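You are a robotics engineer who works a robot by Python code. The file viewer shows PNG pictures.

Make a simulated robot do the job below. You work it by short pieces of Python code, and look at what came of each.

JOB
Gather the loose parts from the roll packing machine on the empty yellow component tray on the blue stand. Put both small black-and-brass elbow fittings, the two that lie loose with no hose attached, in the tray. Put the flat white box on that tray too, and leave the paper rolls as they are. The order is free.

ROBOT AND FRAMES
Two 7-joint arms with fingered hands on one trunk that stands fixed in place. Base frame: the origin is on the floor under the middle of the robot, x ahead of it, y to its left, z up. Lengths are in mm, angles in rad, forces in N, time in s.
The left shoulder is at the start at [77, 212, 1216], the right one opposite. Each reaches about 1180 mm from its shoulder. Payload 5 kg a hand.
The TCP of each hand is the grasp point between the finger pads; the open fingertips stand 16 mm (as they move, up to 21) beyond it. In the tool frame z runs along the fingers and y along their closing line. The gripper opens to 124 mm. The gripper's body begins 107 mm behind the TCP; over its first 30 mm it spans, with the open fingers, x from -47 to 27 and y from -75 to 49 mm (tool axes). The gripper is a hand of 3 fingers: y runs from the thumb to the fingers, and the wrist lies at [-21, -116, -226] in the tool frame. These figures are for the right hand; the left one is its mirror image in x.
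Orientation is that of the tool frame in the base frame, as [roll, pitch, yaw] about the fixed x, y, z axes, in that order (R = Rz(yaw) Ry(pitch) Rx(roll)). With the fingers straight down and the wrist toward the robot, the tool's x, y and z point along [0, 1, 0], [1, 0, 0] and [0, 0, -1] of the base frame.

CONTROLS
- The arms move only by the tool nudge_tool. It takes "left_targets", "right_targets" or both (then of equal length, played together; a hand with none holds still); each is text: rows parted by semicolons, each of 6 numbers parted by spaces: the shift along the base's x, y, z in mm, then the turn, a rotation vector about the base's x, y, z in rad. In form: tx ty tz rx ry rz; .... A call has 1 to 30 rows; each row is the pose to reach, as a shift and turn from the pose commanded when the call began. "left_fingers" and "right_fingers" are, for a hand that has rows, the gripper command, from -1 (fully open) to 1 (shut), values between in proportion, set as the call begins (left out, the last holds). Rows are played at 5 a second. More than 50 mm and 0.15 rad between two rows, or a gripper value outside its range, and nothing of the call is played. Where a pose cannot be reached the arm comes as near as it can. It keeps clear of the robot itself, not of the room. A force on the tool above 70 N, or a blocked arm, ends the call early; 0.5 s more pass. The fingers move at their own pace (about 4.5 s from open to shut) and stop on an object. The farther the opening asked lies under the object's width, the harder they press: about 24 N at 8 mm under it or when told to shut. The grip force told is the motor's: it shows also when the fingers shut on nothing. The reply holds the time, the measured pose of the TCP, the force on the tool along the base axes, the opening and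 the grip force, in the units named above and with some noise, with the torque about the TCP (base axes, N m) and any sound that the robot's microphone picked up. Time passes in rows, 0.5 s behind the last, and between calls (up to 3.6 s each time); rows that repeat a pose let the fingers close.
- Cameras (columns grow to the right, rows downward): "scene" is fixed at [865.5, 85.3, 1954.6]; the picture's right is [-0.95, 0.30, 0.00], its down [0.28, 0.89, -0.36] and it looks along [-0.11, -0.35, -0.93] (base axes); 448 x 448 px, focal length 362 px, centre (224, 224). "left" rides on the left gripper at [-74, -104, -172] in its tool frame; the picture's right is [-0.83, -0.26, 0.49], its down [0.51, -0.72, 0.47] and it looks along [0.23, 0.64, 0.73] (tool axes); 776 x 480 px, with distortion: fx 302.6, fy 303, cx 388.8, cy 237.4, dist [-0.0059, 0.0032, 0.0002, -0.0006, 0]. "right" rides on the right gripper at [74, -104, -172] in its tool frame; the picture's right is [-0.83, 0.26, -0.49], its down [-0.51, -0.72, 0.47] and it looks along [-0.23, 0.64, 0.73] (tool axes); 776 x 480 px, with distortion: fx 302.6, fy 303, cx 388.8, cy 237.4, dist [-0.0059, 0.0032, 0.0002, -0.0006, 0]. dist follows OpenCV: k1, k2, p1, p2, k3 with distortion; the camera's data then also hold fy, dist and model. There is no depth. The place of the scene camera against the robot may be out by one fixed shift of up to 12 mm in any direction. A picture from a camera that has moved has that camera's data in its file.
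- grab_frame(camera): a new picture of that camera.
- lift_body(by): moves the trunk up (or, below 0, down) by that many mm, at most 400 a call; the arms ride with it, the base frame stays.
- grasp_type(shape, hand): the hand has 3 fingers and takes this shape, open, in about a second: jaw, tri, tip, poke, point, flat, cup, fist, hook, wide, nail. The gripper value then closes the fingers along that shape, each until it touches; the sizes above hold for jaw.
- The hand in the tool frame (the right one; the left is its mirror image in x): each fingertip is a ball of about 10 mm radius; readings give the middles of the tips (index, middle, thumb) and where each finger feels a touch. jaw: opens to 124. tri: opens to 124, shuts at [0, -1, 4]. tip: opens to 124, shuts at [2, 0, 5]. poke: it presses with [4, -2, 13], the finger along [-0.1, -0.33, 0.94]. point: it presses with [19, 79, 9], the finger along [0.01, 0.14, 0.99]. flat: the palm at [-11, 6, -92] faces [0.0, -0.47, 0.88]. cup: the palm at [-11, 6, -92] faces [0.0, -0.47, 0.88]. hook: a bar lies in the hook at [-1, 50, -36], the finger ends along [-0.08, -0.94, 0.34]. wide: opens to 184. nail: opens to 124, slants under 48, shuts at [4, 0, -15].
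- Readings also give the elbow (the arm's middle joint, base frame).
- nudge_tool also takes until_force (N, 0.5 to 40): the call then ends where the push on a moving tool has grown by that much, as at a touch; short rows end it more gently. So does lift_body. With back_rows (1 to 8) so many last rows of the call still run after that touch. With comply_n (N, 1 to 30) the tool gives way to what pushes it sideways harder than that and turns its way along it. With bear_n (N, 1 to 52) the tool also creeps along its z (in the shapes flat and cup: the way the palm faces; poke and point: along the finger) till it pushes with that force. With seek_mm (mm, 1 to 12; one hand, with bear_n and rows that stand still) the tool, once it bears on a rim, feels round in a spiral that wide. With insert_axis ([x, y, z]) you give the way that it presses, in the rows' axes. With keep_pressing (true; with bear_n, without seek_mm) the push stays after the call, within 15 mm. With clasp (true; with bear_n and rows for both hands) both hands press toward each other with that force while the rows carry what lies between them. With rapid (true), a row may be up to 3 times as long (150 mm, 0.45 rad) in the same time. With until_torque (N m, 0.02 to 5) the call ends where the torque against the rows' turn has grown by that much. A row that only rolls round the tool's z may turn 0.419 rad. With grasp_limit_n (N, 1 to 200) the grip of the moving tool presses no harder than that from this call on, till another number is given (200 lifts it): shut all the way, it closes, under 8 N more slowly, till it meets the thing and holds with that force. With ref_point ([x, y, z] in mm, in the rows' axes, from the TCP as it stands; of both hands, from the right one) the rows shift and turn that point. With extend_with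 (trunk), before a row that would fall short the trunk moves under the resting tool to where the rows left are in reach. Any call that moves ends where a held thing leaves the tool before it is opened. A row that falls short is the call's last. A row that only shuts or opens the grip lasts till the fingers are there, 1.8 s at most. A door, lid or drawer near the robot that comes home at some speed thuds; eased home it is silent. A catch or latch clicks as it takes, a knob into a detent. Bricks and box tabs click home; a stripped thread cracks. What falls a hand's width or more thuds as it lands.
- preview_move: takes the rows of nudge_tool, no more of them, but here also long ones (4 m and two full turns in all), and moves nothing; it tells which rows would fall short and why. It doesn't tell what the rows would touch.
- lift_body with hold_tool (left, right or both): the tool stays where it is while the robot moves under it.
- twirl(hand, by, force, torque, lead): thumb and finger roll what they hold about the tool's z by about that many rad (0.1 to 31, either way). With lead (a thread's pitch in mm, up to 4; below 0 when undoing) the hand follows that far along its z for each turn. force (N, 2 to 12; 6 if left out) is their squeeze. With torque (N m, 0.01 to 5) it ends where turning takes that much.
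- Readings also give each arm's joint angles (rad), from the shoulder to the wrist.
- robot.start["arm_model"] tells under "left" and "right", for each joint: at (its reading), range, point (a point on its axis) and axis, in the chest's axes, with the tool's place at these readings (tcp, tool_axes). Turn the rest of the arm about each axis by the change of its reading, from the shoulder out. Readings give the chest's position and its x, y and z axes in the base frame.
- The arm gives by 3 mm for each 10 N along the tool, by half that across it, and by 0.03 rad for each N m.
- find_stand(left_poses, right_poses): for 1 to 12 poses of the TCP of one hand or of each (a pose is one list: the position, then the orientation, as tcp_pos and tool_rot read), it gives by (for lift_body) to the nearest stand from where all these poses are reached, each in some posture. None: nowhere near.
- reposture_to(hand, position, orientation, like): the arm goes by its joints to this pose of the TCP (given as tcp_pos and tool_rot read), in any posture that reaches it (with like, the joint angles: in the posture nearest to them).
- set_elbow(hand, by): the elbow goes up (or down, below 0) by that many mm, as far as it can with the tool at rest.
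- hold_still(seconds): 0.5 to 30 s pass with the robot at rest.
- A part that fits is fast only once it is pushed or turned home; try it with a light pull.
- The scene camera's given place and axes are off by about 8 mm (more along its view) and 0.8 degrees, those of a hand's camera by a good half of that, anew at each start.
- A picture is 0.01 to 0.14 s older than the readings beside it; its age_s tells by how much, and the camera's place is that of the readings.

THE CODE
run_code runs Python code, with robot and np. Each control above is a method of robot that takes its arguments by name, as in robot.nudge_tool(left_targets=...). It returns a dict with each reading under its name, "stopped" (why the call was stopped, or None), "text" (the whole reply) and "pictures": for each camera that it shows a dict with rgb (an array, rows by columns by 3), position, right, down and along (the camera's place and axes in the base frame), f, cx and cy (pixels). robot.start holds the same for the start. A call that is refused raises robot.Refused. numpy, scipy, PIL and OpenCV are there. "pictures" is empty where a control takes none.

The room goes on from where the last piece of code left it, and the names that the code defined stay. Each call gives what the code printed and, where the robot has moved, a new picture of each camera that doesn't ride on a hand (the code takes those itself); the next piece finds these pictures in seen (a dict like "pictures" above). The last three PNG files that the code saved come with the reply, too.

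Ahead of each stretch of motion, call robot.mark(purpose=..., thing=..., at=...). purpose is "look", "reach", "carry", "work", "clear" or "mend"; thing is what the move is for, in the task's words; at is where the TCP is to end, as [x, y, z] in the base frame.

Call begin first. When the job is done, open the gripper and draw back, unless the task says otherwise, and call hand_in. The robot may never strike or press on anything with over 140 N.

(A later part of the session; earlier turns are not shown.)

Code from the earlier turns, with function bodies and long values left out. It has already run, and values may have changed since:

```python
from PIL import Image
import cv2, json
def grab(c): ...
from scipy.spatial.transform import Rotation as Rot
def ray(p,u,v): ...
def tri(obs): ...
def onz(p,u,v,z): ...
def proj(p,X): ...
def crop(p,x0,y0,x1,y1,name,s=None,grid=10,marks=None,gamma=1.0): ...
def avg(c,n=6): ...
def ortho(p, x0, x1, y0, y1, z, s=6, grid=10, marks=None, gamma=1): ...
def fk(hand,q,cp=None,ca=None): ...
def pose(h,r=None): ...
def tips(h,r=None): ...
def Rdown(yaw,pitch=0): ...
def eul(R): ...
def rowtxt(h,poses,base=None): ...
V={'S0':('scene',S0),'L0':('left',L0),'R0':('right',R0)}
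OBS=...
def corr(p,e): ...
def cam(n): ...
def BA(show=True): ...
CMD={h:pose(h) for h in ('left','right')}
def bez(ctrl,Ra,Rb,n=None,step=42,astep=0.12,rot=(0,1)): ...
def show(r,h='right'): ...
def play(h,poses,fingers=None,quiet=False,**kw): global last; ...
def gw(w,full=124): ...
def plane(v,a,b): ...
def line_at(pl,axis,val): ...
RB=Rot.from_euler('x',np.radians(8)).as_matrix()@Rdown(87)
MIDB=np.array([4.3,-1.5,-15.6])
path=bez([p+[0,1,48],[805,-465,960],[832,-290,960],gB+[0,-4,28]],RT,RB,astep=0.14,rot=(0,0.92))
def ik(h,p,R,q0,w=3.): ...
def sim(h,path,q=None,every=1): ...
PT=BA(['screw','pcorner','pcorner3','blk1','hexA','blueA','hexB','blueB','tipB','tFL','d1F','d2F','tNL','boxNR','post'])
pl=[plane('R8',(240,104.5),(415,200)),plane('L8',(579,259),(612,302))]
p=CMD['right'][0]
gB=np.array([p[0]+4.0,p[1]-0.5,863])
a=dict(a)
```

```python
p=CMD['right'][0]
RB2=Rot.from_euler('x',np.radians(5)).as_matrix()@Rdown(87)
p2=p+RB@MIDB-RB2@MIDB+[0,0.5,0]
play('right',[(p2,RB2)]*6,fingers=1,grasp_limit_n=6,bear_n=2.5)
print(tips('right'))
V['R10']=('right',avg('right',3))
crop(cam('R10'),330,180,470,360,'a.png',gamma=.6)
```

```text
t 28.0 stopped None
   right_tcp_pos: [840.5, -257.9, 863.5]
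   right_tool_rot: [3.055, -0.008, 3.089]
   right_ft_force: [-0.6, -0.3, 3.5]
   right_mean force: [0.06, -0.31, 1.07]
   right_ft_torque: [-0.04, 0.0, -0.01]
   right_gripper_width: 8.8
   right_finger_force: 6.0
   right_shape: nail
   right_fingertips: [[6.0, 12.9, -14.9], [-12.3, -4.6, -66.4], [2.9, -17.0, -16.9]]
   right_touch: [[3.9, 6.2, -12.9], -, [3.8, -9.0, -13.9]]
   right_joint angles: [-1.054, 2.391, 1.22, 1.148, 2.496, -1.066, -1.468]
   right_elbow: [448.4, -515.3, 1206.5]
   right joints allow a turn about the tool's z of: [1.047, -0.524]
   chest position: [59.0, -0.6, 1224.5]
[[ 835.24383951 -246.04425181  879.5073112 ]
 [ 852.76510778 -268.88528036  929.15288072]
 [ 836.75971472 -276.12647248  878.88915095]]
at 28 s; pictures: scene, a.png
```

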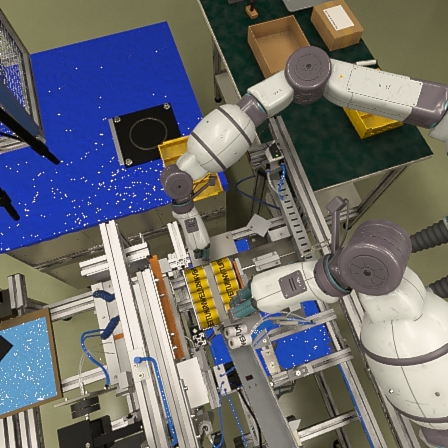

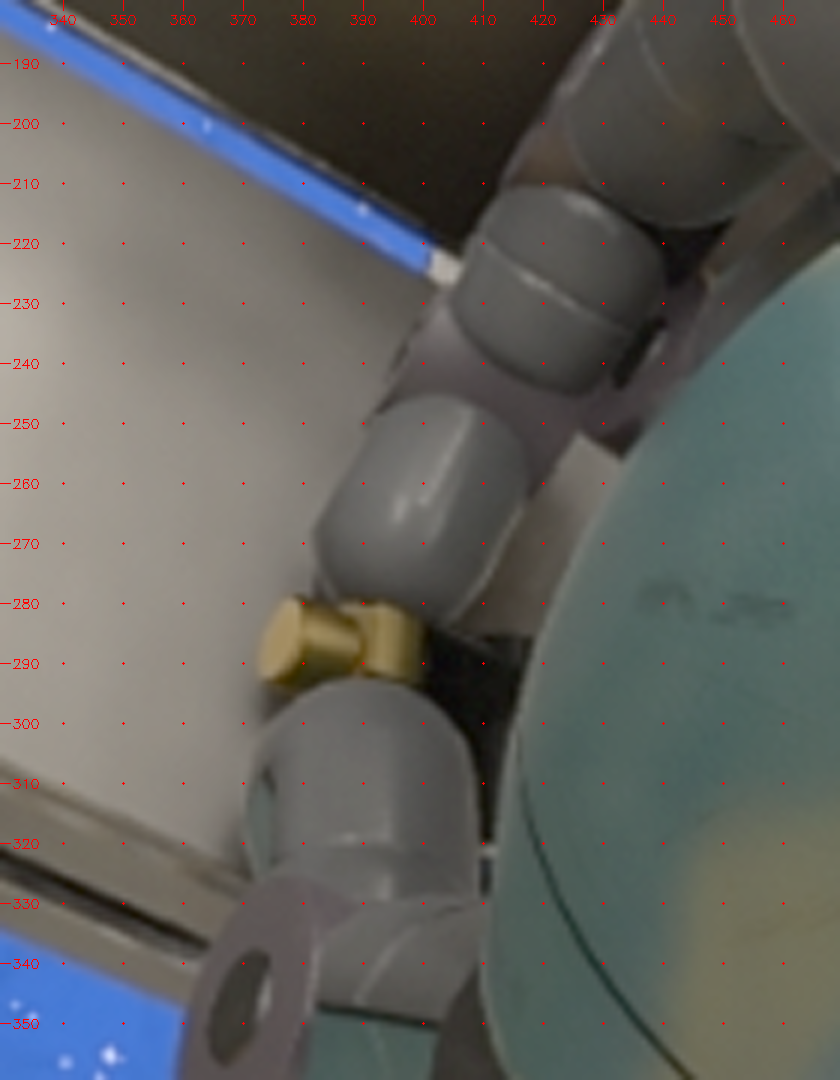

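```python
robot.mark(purpose='carry',thing='farther black-and-brass elbow fitting',at=[810,-647,822])
p=CMD['right'][0]
play('right',[(p+[-z*.1,-1,z],RB2) for z in (6,14,22,30)])
V['R11']=('right',avg('right',3));V['L11']=('left',avg('left',3))
crop(cam('R11'),330,180,470,360,'a.png',gamma=.6)
crop(cam('L11'),570,215,690,295,'b.png',gamma=.6)
for n in ['tFL','tNL','tNR','tFR','d1F','d1N','d2F','d2N','d1Fb','sens','prof1','prof2','railN']: print(n,PT[n].round(1))
p,Ra=CMD['right']
RT2=Rdown(8)
path=bez([p,[825,-275,960],[810,-620,970],[810,-647,868]],Ra,RT2,step=34,astep=.12,rot=(0.1,0.97))
print(len(path),robot.preview_move(right_targets=rowtxt('right',path+[([810,-647,822],RT2)],CMD['right']))['text'])
q=sim('right',path+[([810,-647,822],RT2)],every=2)
```

```text
t 29.3 stopped None
   right_tcp_pos: [835.9, -258.3, 891.6]
   right_tool_rot: [3.055, -0.008, 3.089]
   right_ft_force: [-1.4, 0.3, -1.0]
   right_ft_torque: [-0.02, -0.01, -0.01]
   right_gripper_width: 6.2
   right_finger_force: 5.6
   right_shape: nail
   right_fingertips: [[5.7, 12.0, -14.4], [-12.6, -3.2, -70.4], [3.3, -15.9, -16.7]]
   right_touch: [[3.8, 5.1, -9.3], -, [3.7, -9.2, -10.7]]
   right_joint angles: [-1.014, 2.372, 1.218, 1.182, 2.489, -1.08, -1.433]
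   right_elbow: [445.8, -519.0, 1219.5]
   right joints allow a turn about the tool's z of: [1.047, -0.698]
   chest position: [59.2, -0.6, 1224.5]
tFL [ 875.1 -450.4  825.4]
tNL [ 707.3 -448.9  827.2]
tNR [ 705.2 -674.1  854.6]
tFR [ 873.2 -675.3  854.6]
d1F [ 872.9 -506.1  833.4]
d1N [ 708.6 -505.4  831.7]
d2F [ 871.2 -618.2  848.4]
d2N [ 707.3 -618.6  846.8]
d1Fb [ 873.6 -511.2  804.6]
sens [ 537.6 -433.9 1009.8]
prof1 [ 612.2 -488.4  984.3]
prof2 [ 613.7 -453.6  983.9]
railN [ 466.1 -570.1  983.9]
16 every row is in reach
right fingertips at the last pose, as now bent (base frame): [[821.0, -640.0, 834.0], [809.0, -661.0, 891.0], [793.0, -647.0, 836.0]]
[ 836. -263.  902.] [-1.    2.36  1.22  1.19  2.49 -1.09 -1.43] 0.0 elbow [ 441. -525. 1227.] wrist [ 851. -399. 1117.]
[ 829. -307.  927.] [-0.96  2.29  1.21  1.21  2.48 -1.1  -1.38] 0.0 elbow [ 417. -549. 1239.] wrist [ 836. -443. 1142.]
[ 824. -366.  940.] [-0.9   2.19  1.16  1.27  2.44 -1.   -1.22] 0.0 elbow [ 378. -583. 1251.] wrist [ 803. -498. 1156.]
[ 820. -427.  944.] [-0.85  2.1   1.11  1.31  2.38 -0.91 -1.05] 0.0 elbow [ 344. -609. 1258.] wrist [ 772. -549. 1162.]
[ 817. -489.  942.] [-0.8   2.04  1.04  1.32  2.3  -0.82 -0.88] 0.0 elbow [ 315. -626. 1262.] wrist [ 745. -593. 1162.]
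[ 814. -549.  932.] [-0.75  1.99  0.97  1.31  2.21 -0.74 -0.68] 0.0 elbow [ 294. -637. 1264.] wrist [ 723. -633. 1155.]
[ 811. -607.  912.] [-0.72  1.97  0.89  1.29  2.11 -0.65 -0.47] 0.0 elbow [ 283. -643. 1264.] wrist [ 706. -665. 1136.]
[ 810. -643.  878.] [-0.73  1.98  0.8   1.26  2.03 -0.55 -0.27] 0.0 elbow [ 286. -641. 1261.] wrist [ 698. -681. 1103.]
[ 810 -647  822] [-0.86  2.    0.84  1.21  2.1  -0.47 -0.35] 0.0 elbow [ 301. -636. 1237.] wrist [ 698. -684. 1048.]
at 29 s; pictures: scene, a.png, b.png
```

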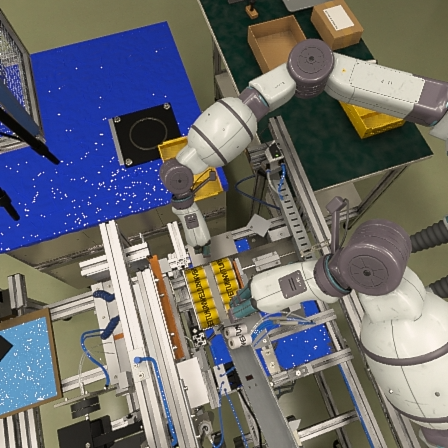

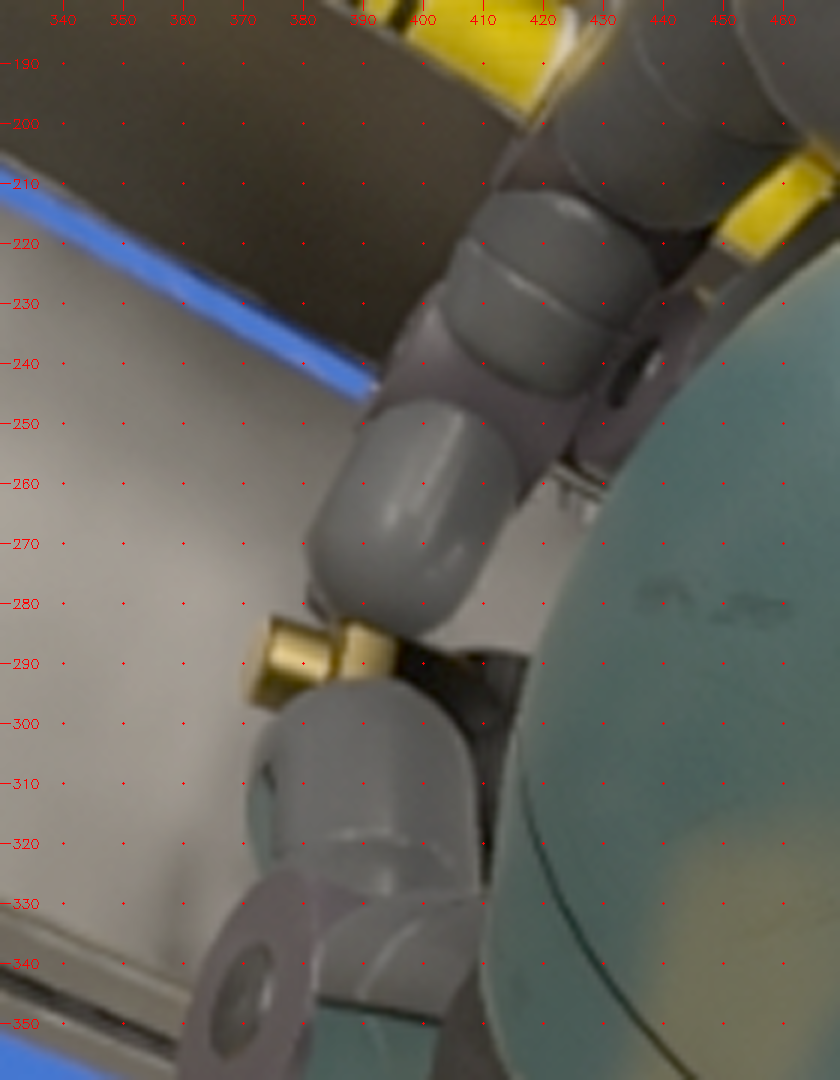

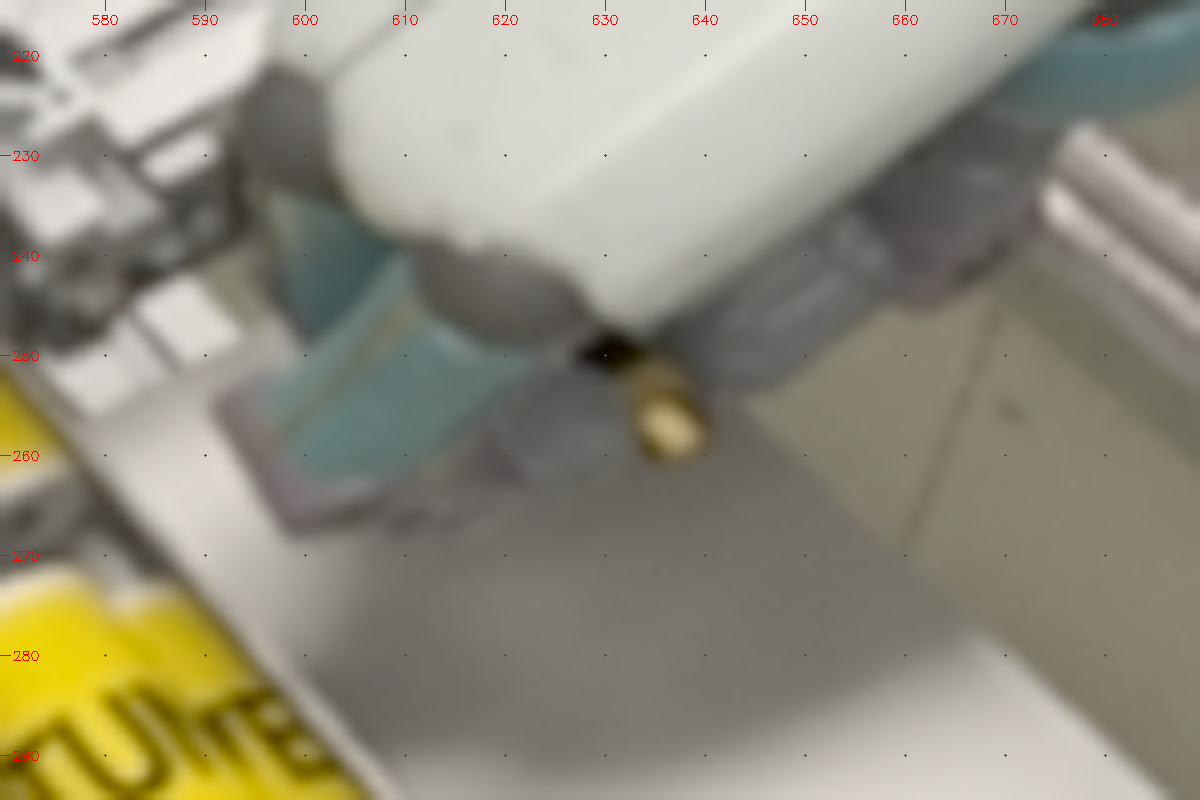

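```python
last=robot.hold_still(seconds=1.0);show(last)
V['R12']=('right',avg('right',3))
ims=[cv2.resize((255*(V[v][1]['rgb'][250:330,360:430]/255.)**.55).astype(np.uint8),None,fx=7,fy=7,interpolation=cv2.INTER_CUBIC) for v in ('R9','R10','R11','R12')]
Image.fromarray(np.vstack([np.hstack(ims[:2]),np.hstack(ims[2:])])).save('a.png')
```

```text
t 30.3 stopped None
   right_tcp_pos: [836.1, -258.1, 891.5]
   right_tool_rot: [3.055, -0.008, 3.089]
   right_ft_force: [0.6, -0.3, -0.8]
   right_mean force: [0.16, -0.03, -0.13]
   right_ft_torque: [0.01, 0.0, 0.02]
   right_gripper_width: 5.7
   right_finger_force: 6.2
   right_shape: nail
   right_fingertips: [[5.7, 12.0, -14.4], [-12.6, -3.2, -70.4], [3.3, -15.9, -16.7]]
   right_touch: [[5.1, 4.7, -8.6], -, [1.3, -7.6, -6.0]]
   right_joint angles: [-1.014, 2.372, 1.218, 1.182, 2.489, -1.08, -1.433]
   right_elbow: [445.8, -519.0, 1219.5]
   chest position: [59.3, -0.6, 1224.5]
at 30 s; pictures: scene, a.png
```

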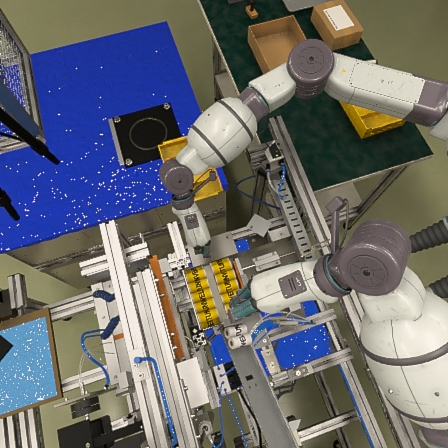

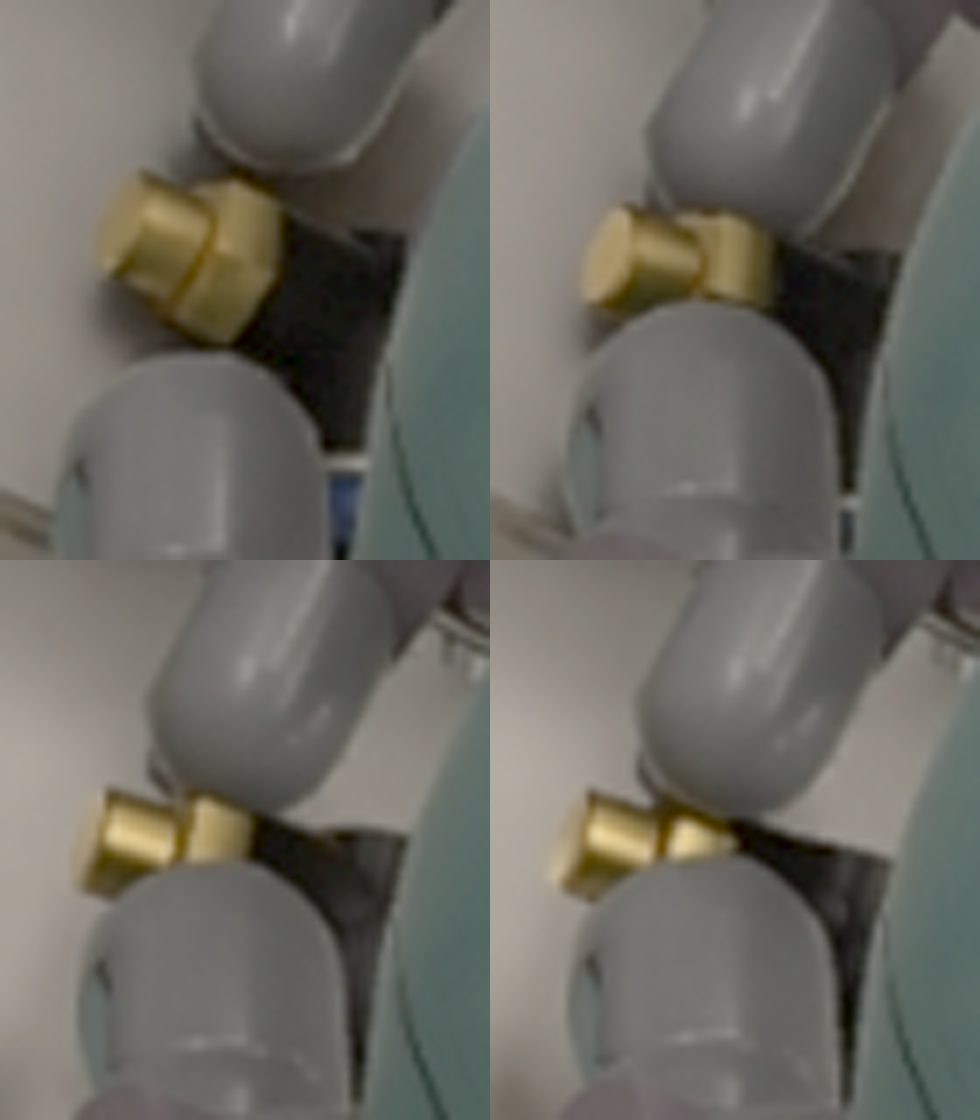

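```python
r=robot.grab_frame(camera='right');print(r['text'])
V['R13']=('right',avg('right',6));V['L13']=('left',avg('left',6))
ims=[cv2.resize((255*(V[v][1]['rgb'][250:350,350:430]/255.)**.55).astype(np.uint8),None,fx=7,fy=7,interpolation=cv2.INTER_CUBIC) for v in ('R11','R12','R13')]
Image.fromarray(np.hstack(ims)).save('a.png')
ims=[cv2.resize((255*(V[v][1]['rgb'][230:280,610:660]/255.)**.55).astype(np.uint8),None,fx=12,fy=12,interpolation=cv2.INTER_CUBIC) for v in ('L11','L13')]
Image.fromarray(np.hstack(ims)).save('b.png')
```

```text
taken
at 30 s; pictures: a.png, b.png
```

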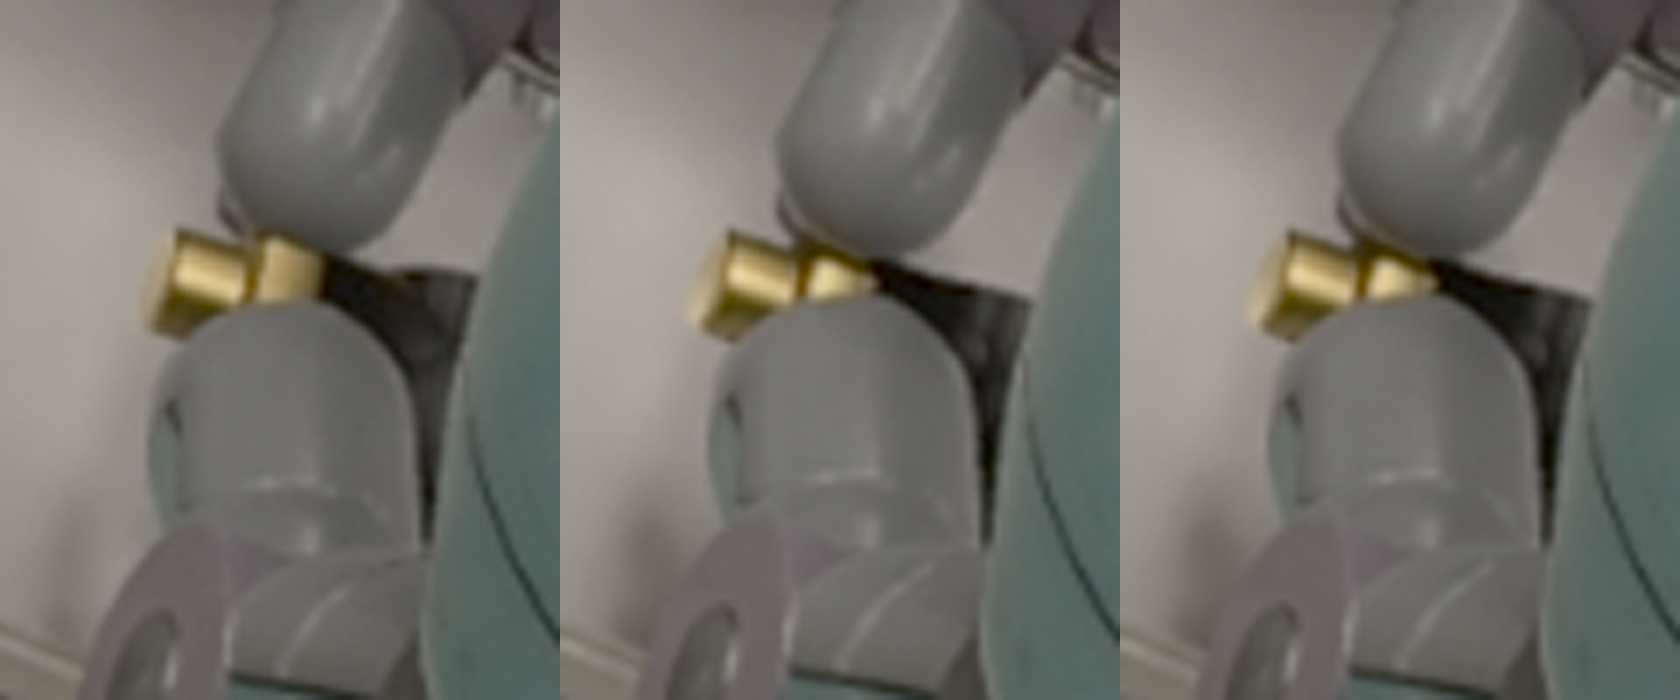

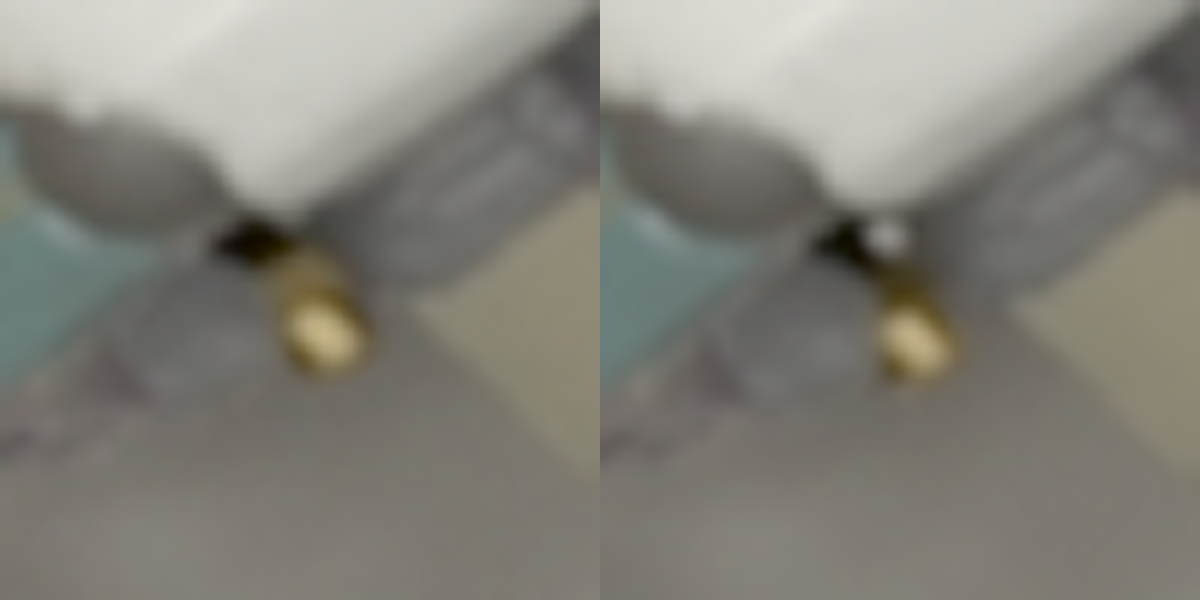

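```python
p,Ra=CMD['right']
Rm=Rot.from_euler('x',np.radians(3)).as_matrix()@Rdown(72)
play('right',bez([p,[812,-258,897]],Ra,Rm,n=7))
V['R14']=('right',avg('right',6));V['L14']=('left',avg('left',6))
ims=[cv2.resize((255*(V[v][1]['rgb'][250:350,350:430]/255.)**.55).astype(np.uint8),None,fx=7,fy=7,interpolation=cv2.INTER_CUBIC) for v in ('R13','R14')]
Image.fromarray(np.hstack(ims)).save('a.png')
crop(cam('L14'),590,225,710,305,'b.png',gamma=.6)
```

```text
t 32.1 stopped None
   right_tcp_pos: [811.3, -258.6, 892.8]
   right_tool_rot: [3.088, -0.019, 2.827]
   right_ft_force: [-0.6, -0.8, -0.1]
   right_ft_torque: [0.01, -0.02, -0.03]
   right_gripper_width: 5.6
   right_finger_force: 6.2
   right_shape: nail
   right_fingertips: [[5.7, 12.0, -14.4], [-12.6, -3.2, -70.4], [3.3, -15.9, -16.7]]
   right_touch: [[2.5, 5.5, -6.3], -, [2.4, -9.3, -4.8]]
   right_joint angles: [-0.918, 2.272, 1.114, 1.412, 2.388, -0.827, -1.108]
   right_elbow: [408.6, -557.4, 1246.1]
   right joints allow a turn about the tool's z of: [0.698, -1.222]
   chest position: [59.7, -0.6, 1224.5]
at 32 s; pictures: scene, a.png, b.png
```

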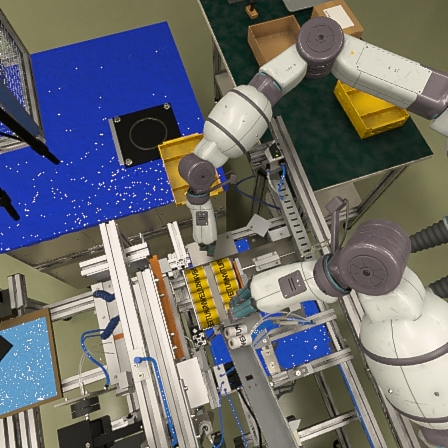

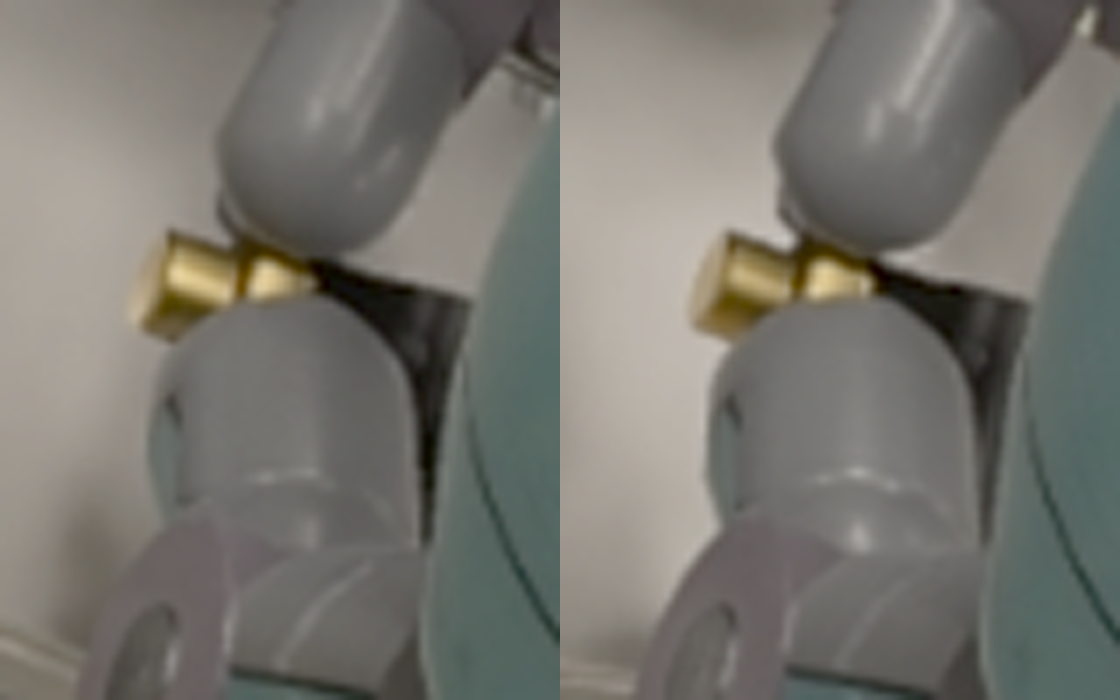

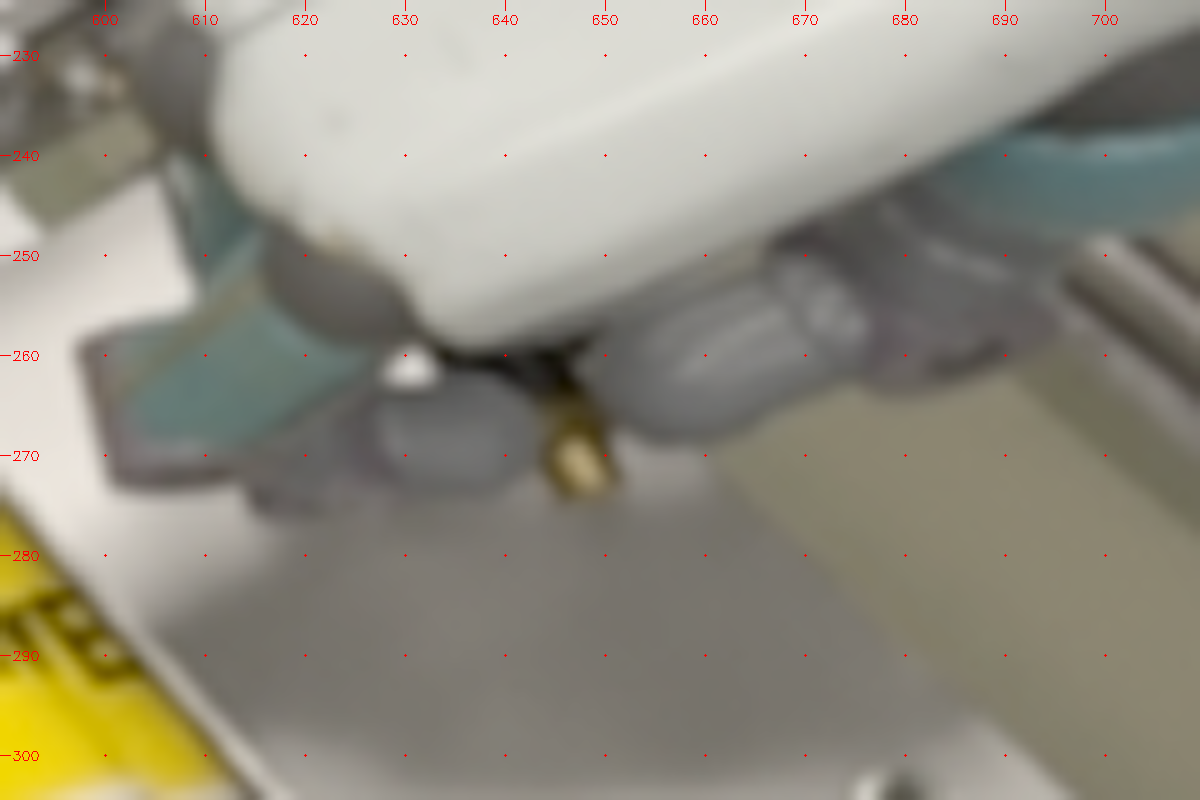

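```python
p,Ra=CMD['right']
RT2=Rdown(8)
path=bez([p,[806,-300,925],[800,-630,935],[808,-645,874]],Ra,RT2,step=32,astep=.11,rot=(0.16,0.97))
print(len(path),robot.preview_move(right_targets=rowtxt('right',path,CMD['right']))['text'])
for pp,RR in path[:8]: print((pp+RR@[5,60,-50]).round(),(pp+RR@[-25,52,-50]).round())
play('right',path)
V['R15']=('right',avg('right',4));V['S15']=('scene',avg('scene',4))
crop(cam('R15'),200,150,560,480,'a.png',s=4,grid=20,gamma=.7,marks=proj(cam('R15'),[PT[n] for n in ['tFL','tNL','tNR','tFR','d1F','d1N','d2F','d2N','d1Fb']]))
crop(cam('S15'),145,100,245,215,'b.png',gamma=.8)
```

```text
15 every row is in reach
right fingertips at the last pose, as now bent (base frame): [[819.0, -638.0, 886.0], [807.0, -659.0, 943.0], [791.0, -645.0, 888.0]]
[ 825. -211.  954.] [ 851. -228.  953.]
[ 824. -231.  960.] [ 850. -248.  959.]
[ 822. -262.  965.] [ 848. -278.  964.]
[ 827. -294.  968.] [ 851. -313.  967.]
[ 832. -327.  970.] [ 854. -348.  969.]
[ 836. -360.  971.] [ 856. -384.  970.]
[ 841. -394.  971.] [ 858. -420.  970.]
[ 845. -429.  970.] [ 860. -457.  969.]
t 34.1 stopped stopped in row 9 (right hand): the held thing left the tool; the commanded pose is now the measured one
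   right_tcp_pos: [802.7, -491.4, 913.8]
   right_tool_rot: [3.119, -0.018, 2.248]
   right_ft_force: [0.3, -0.3, -0.7]
   right_ft_torque: [0.02, -0.02, -0.02]
   right_gripper_width: 0.3
   right_finger_force: 1.5
   right_shape: nail
   right_fingertips: [[6.6, 8.2, -13.3], [-13.5, -4.8, -57.7], [3.1, -11.3, -15.9]]
   right_joint angles: [-0.764, 2.009, 0.96, 1.393, 2.238, -0.717, -0.754]
   right_elbow: [300.8, -631.1, 1261.7]
   right joints allow a turn about the tool's z of: [0.349, -2.269]
   chest position: [59.5, -0.9, 1224.1]
   heard: thud
   stopped in row 9 (right hand): the held thing left the tool; the commanded pose is now the measured one
at 35 s; pictures: scene, a.png, b.png
```

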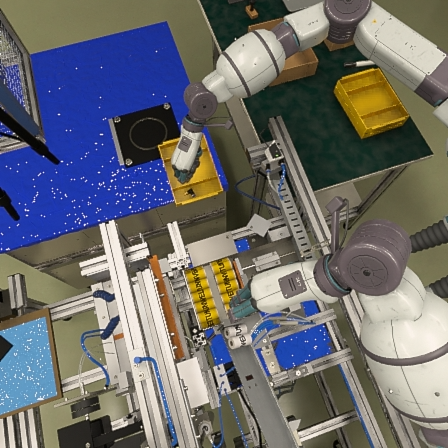

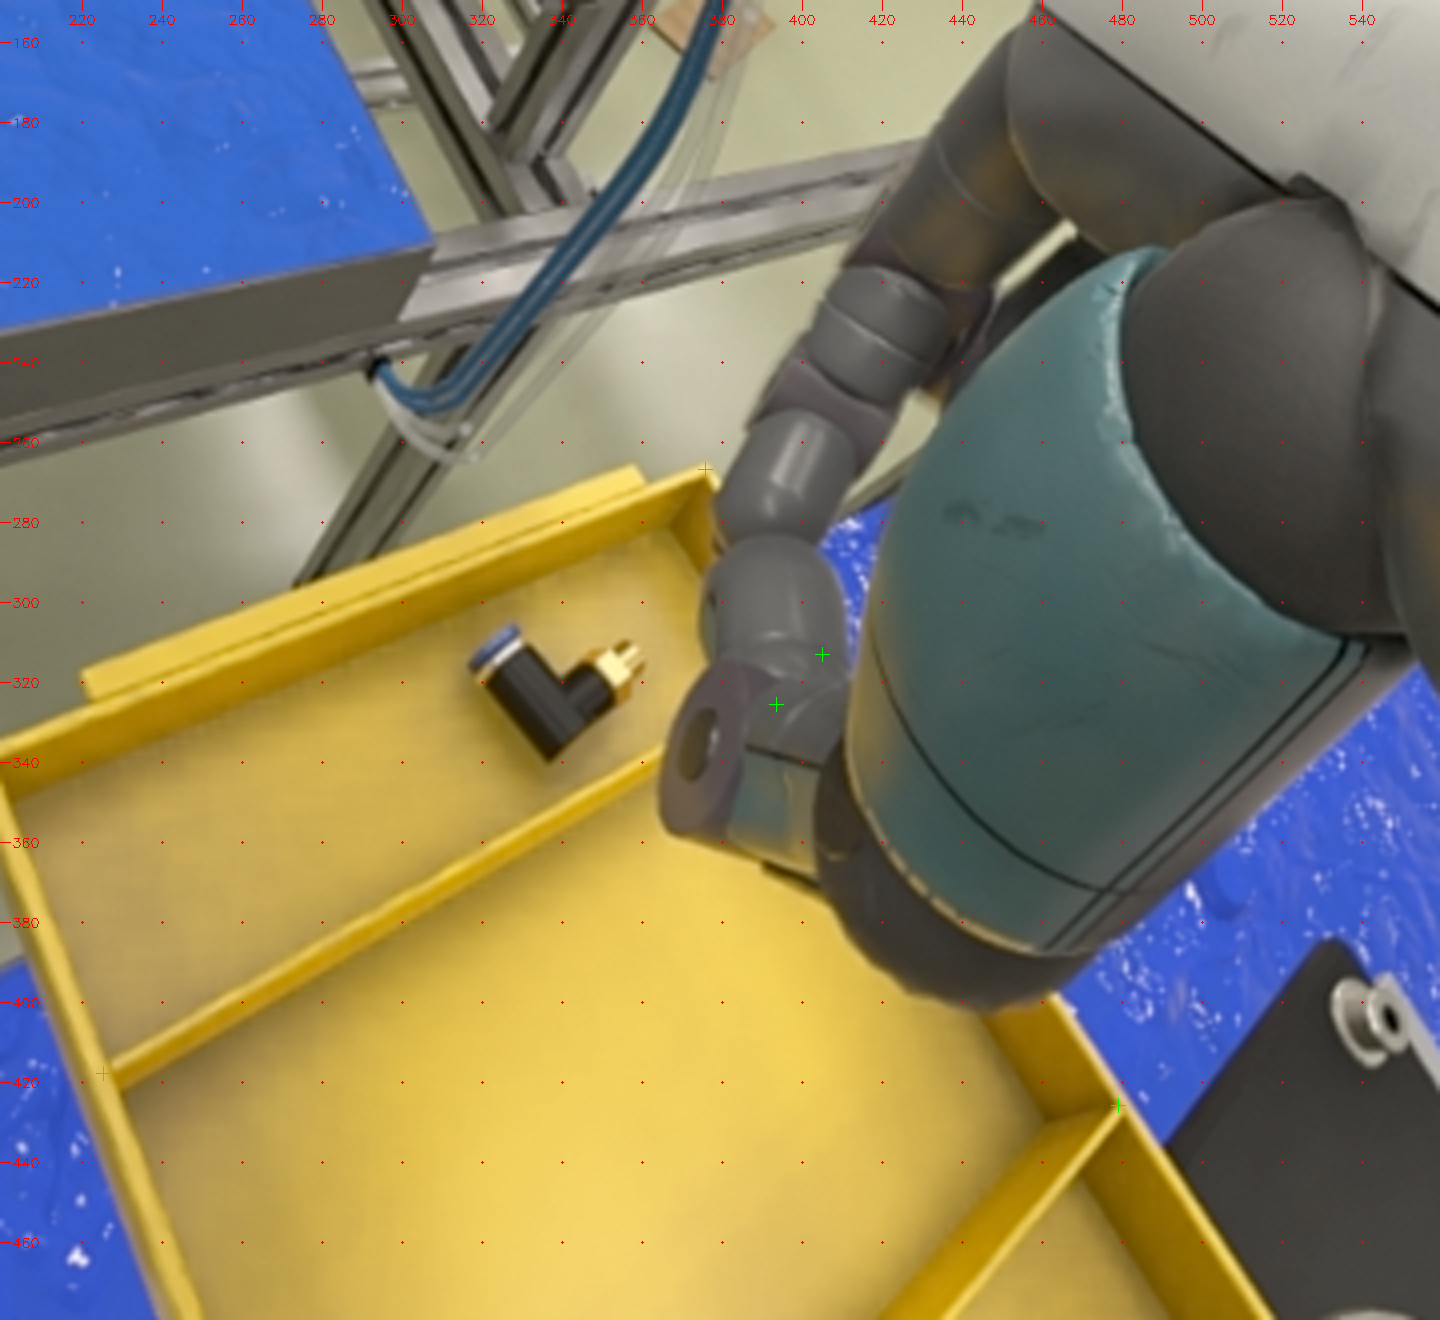

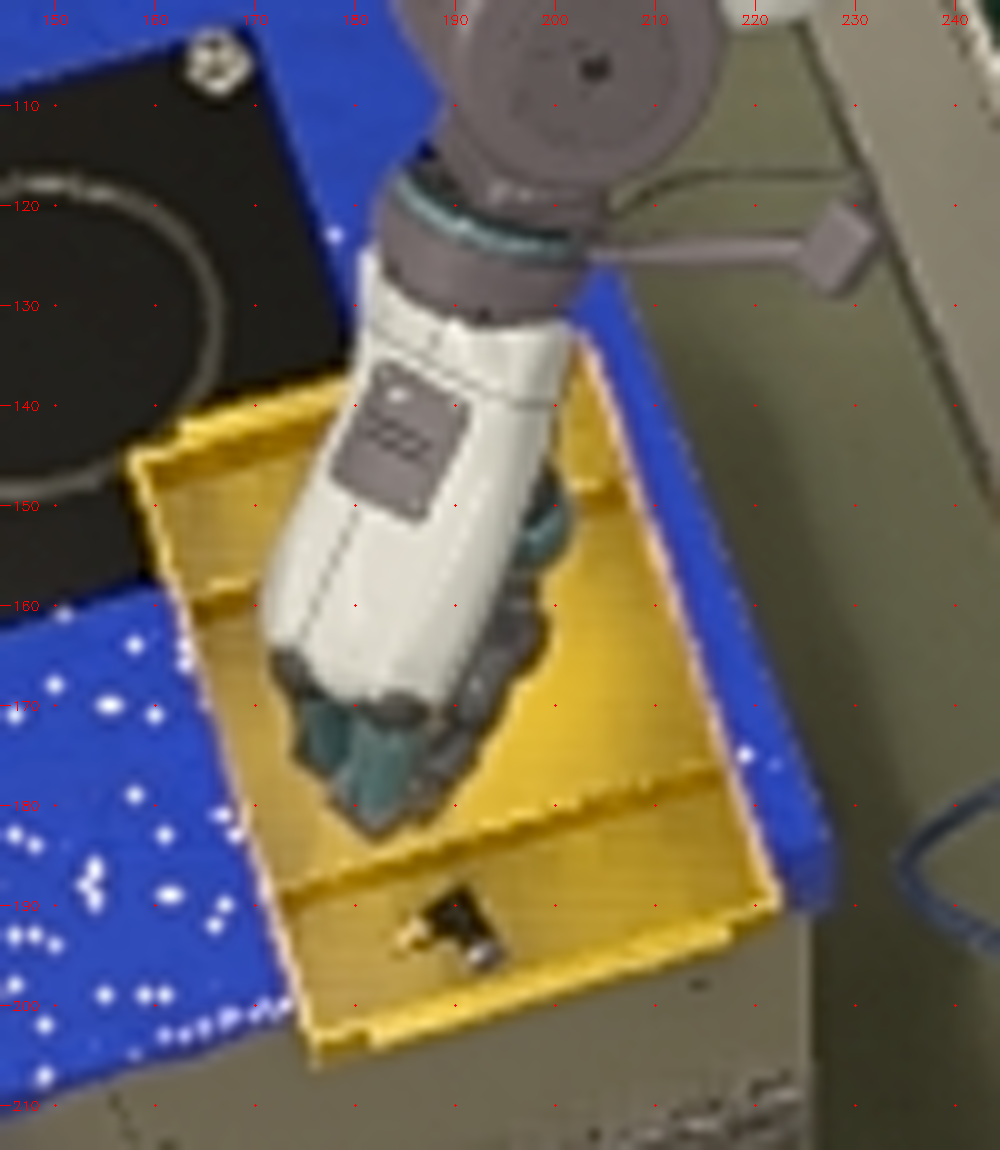

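```python
V['R16']=('right',avg('right',8));V['S16']=('scene',avg('scene',8));V['L16']=('left',avg('left',8))
crop(cam('R16'),0,0,776,480,'a.png',s=2,grid=50,gamma=.8)
crop(cam('S16'),0,0,448,448,'b.png',s=3,grid=50,gamma=.8)
crop(cam('L16'),476,0,776,480,'c.png',s=3,grid=50,gamma=.8)
```

```text
at 35 s; pictures: a.png, b.png, c.png
```

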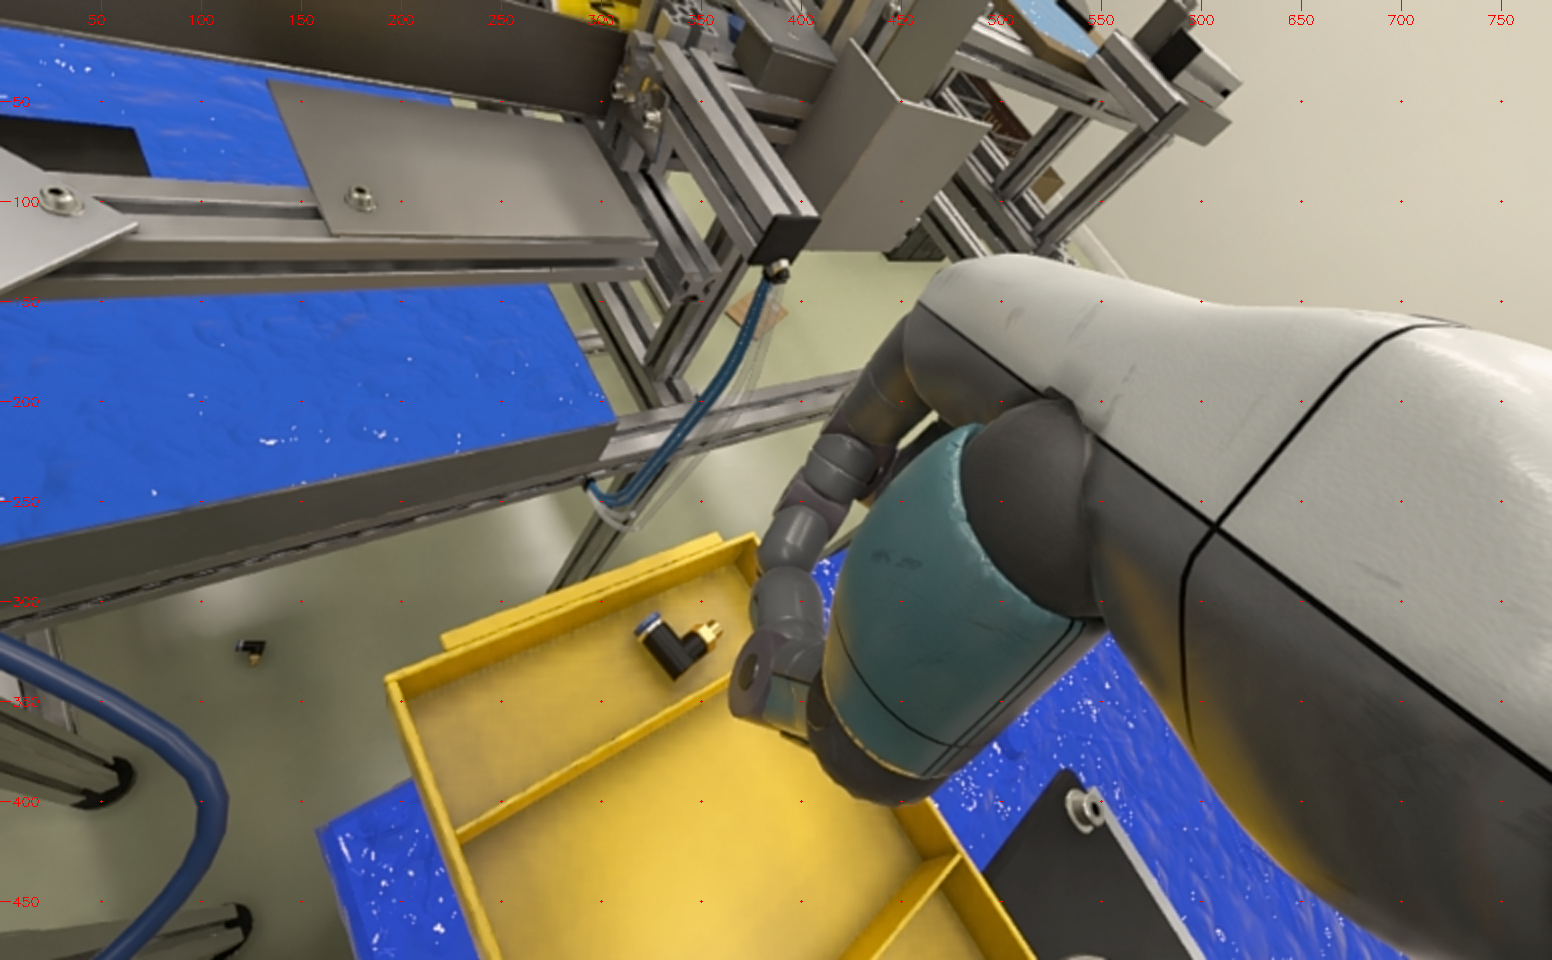

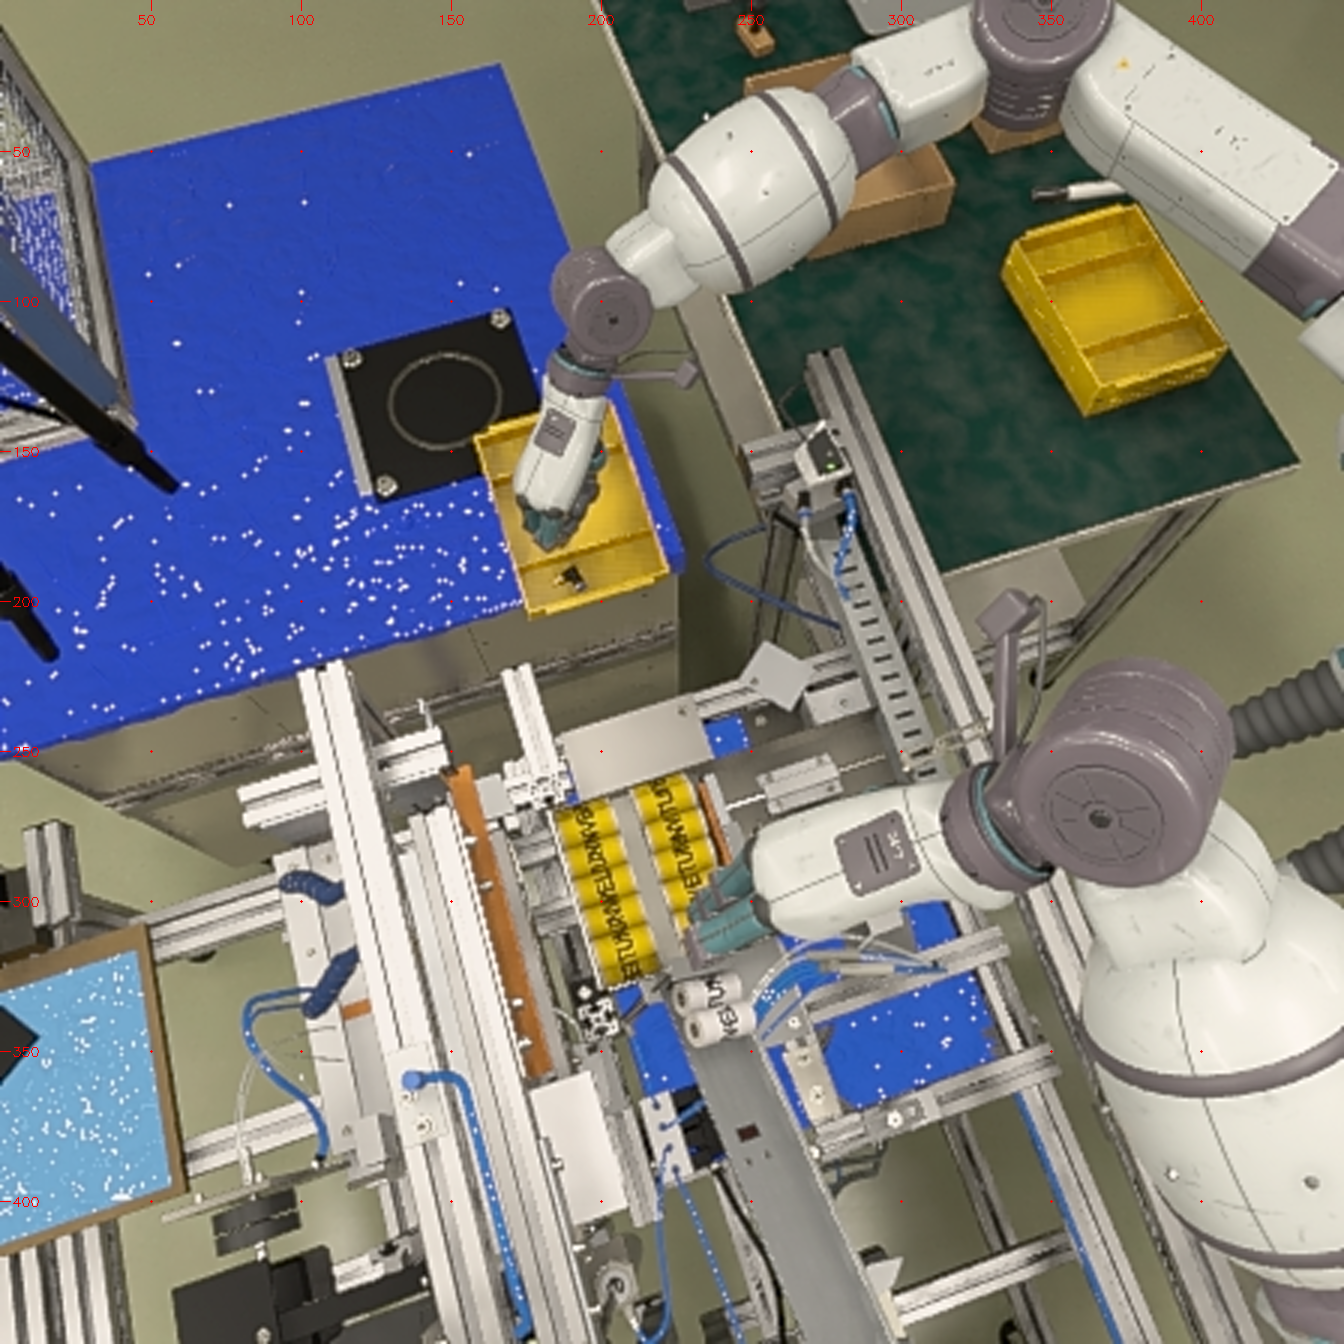

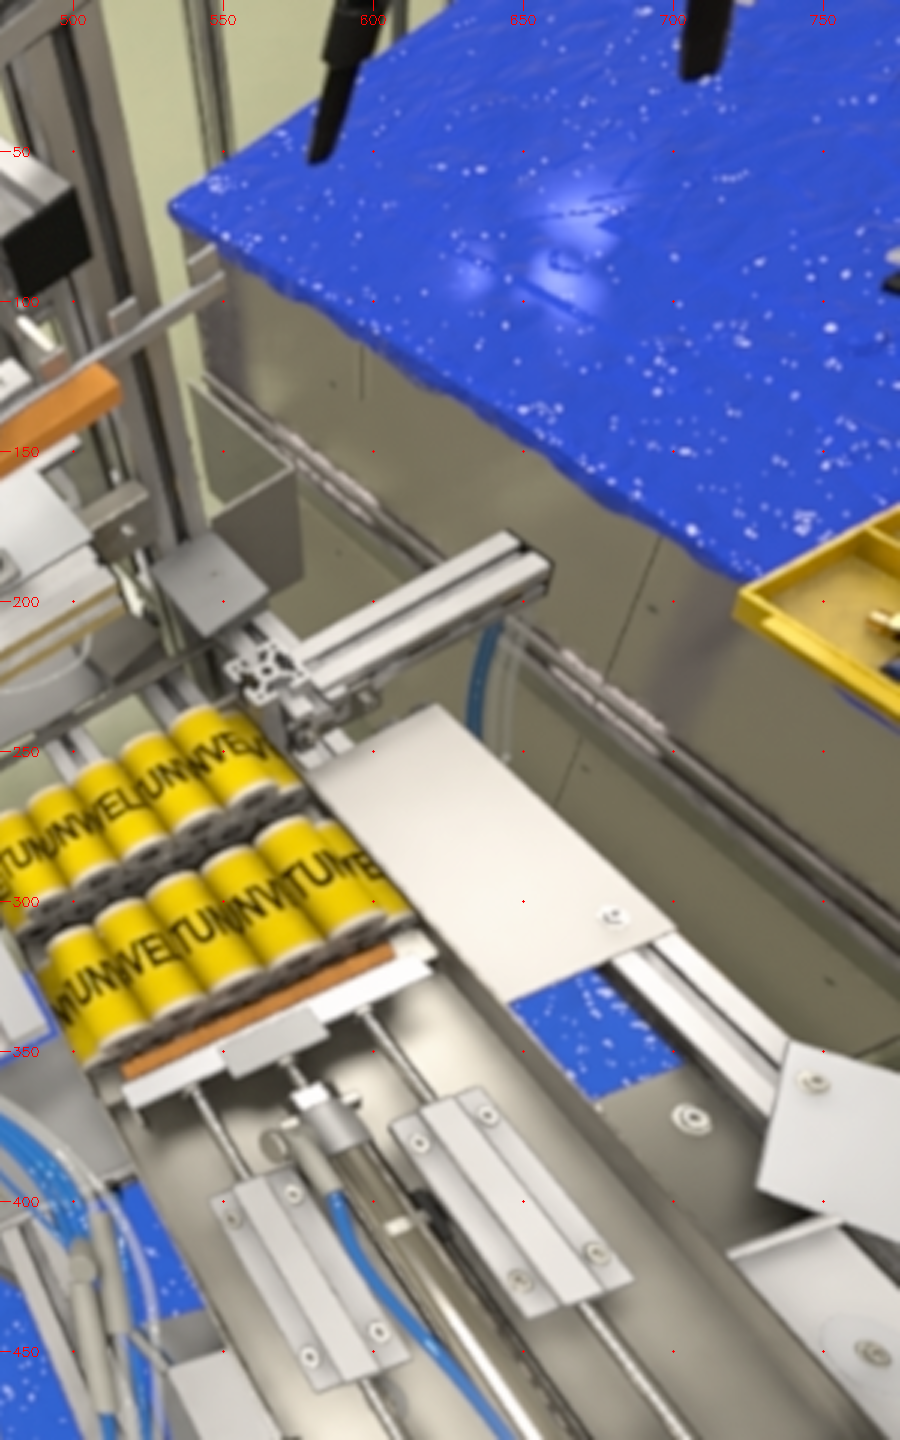

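```python
F=onz(cam('R16'),125,325,7);print(F)
print('feet',onz(cam('R16'),52,392,10),onz(cam('R16'),112,463,10))
crop(cam('R16'),0,220,200,480,'a.png',s=5,gamma=.6)
Image.fromarray(ortho(cam('R16'),int(F[0])-60,int(F[0])+60,int(F[1])-60,int(F[1])+60,7,s=6,gamma=.6)).save('b.png')
for yaw in (-45,0,45,90):
  for pitch in (0,15):
    r=robot.find_stand(right_poses=[[float(v) for v in list(F)+list(eul(Rdown(yaw,pitch)))]]);print(yaw,pitch,r['text'])
print(proj(cam('S0'),F),proj(cam('L0'),F),proj(cam('R0'),F))
```

```text
[ 644.6 -155.8    7. ]
feet [ 491.5 -255.4   10. ] [ 553.4 -463.1   10. ]
-45 0 by: -400.0
-45 15 by: -400.0
0 0 by: -400.0
0 15 by: -400.0
45 0 by: -400.0
45 15 by: -400.0
90 0 by: -400.0
90 15 by: -400.0
[[252.37390023 302.0760235 ]] [[620.32806007 426.79550447]] [[128.0445972  323.76789689]]
at 35 s; pictures: scene, a.png, b.png
```

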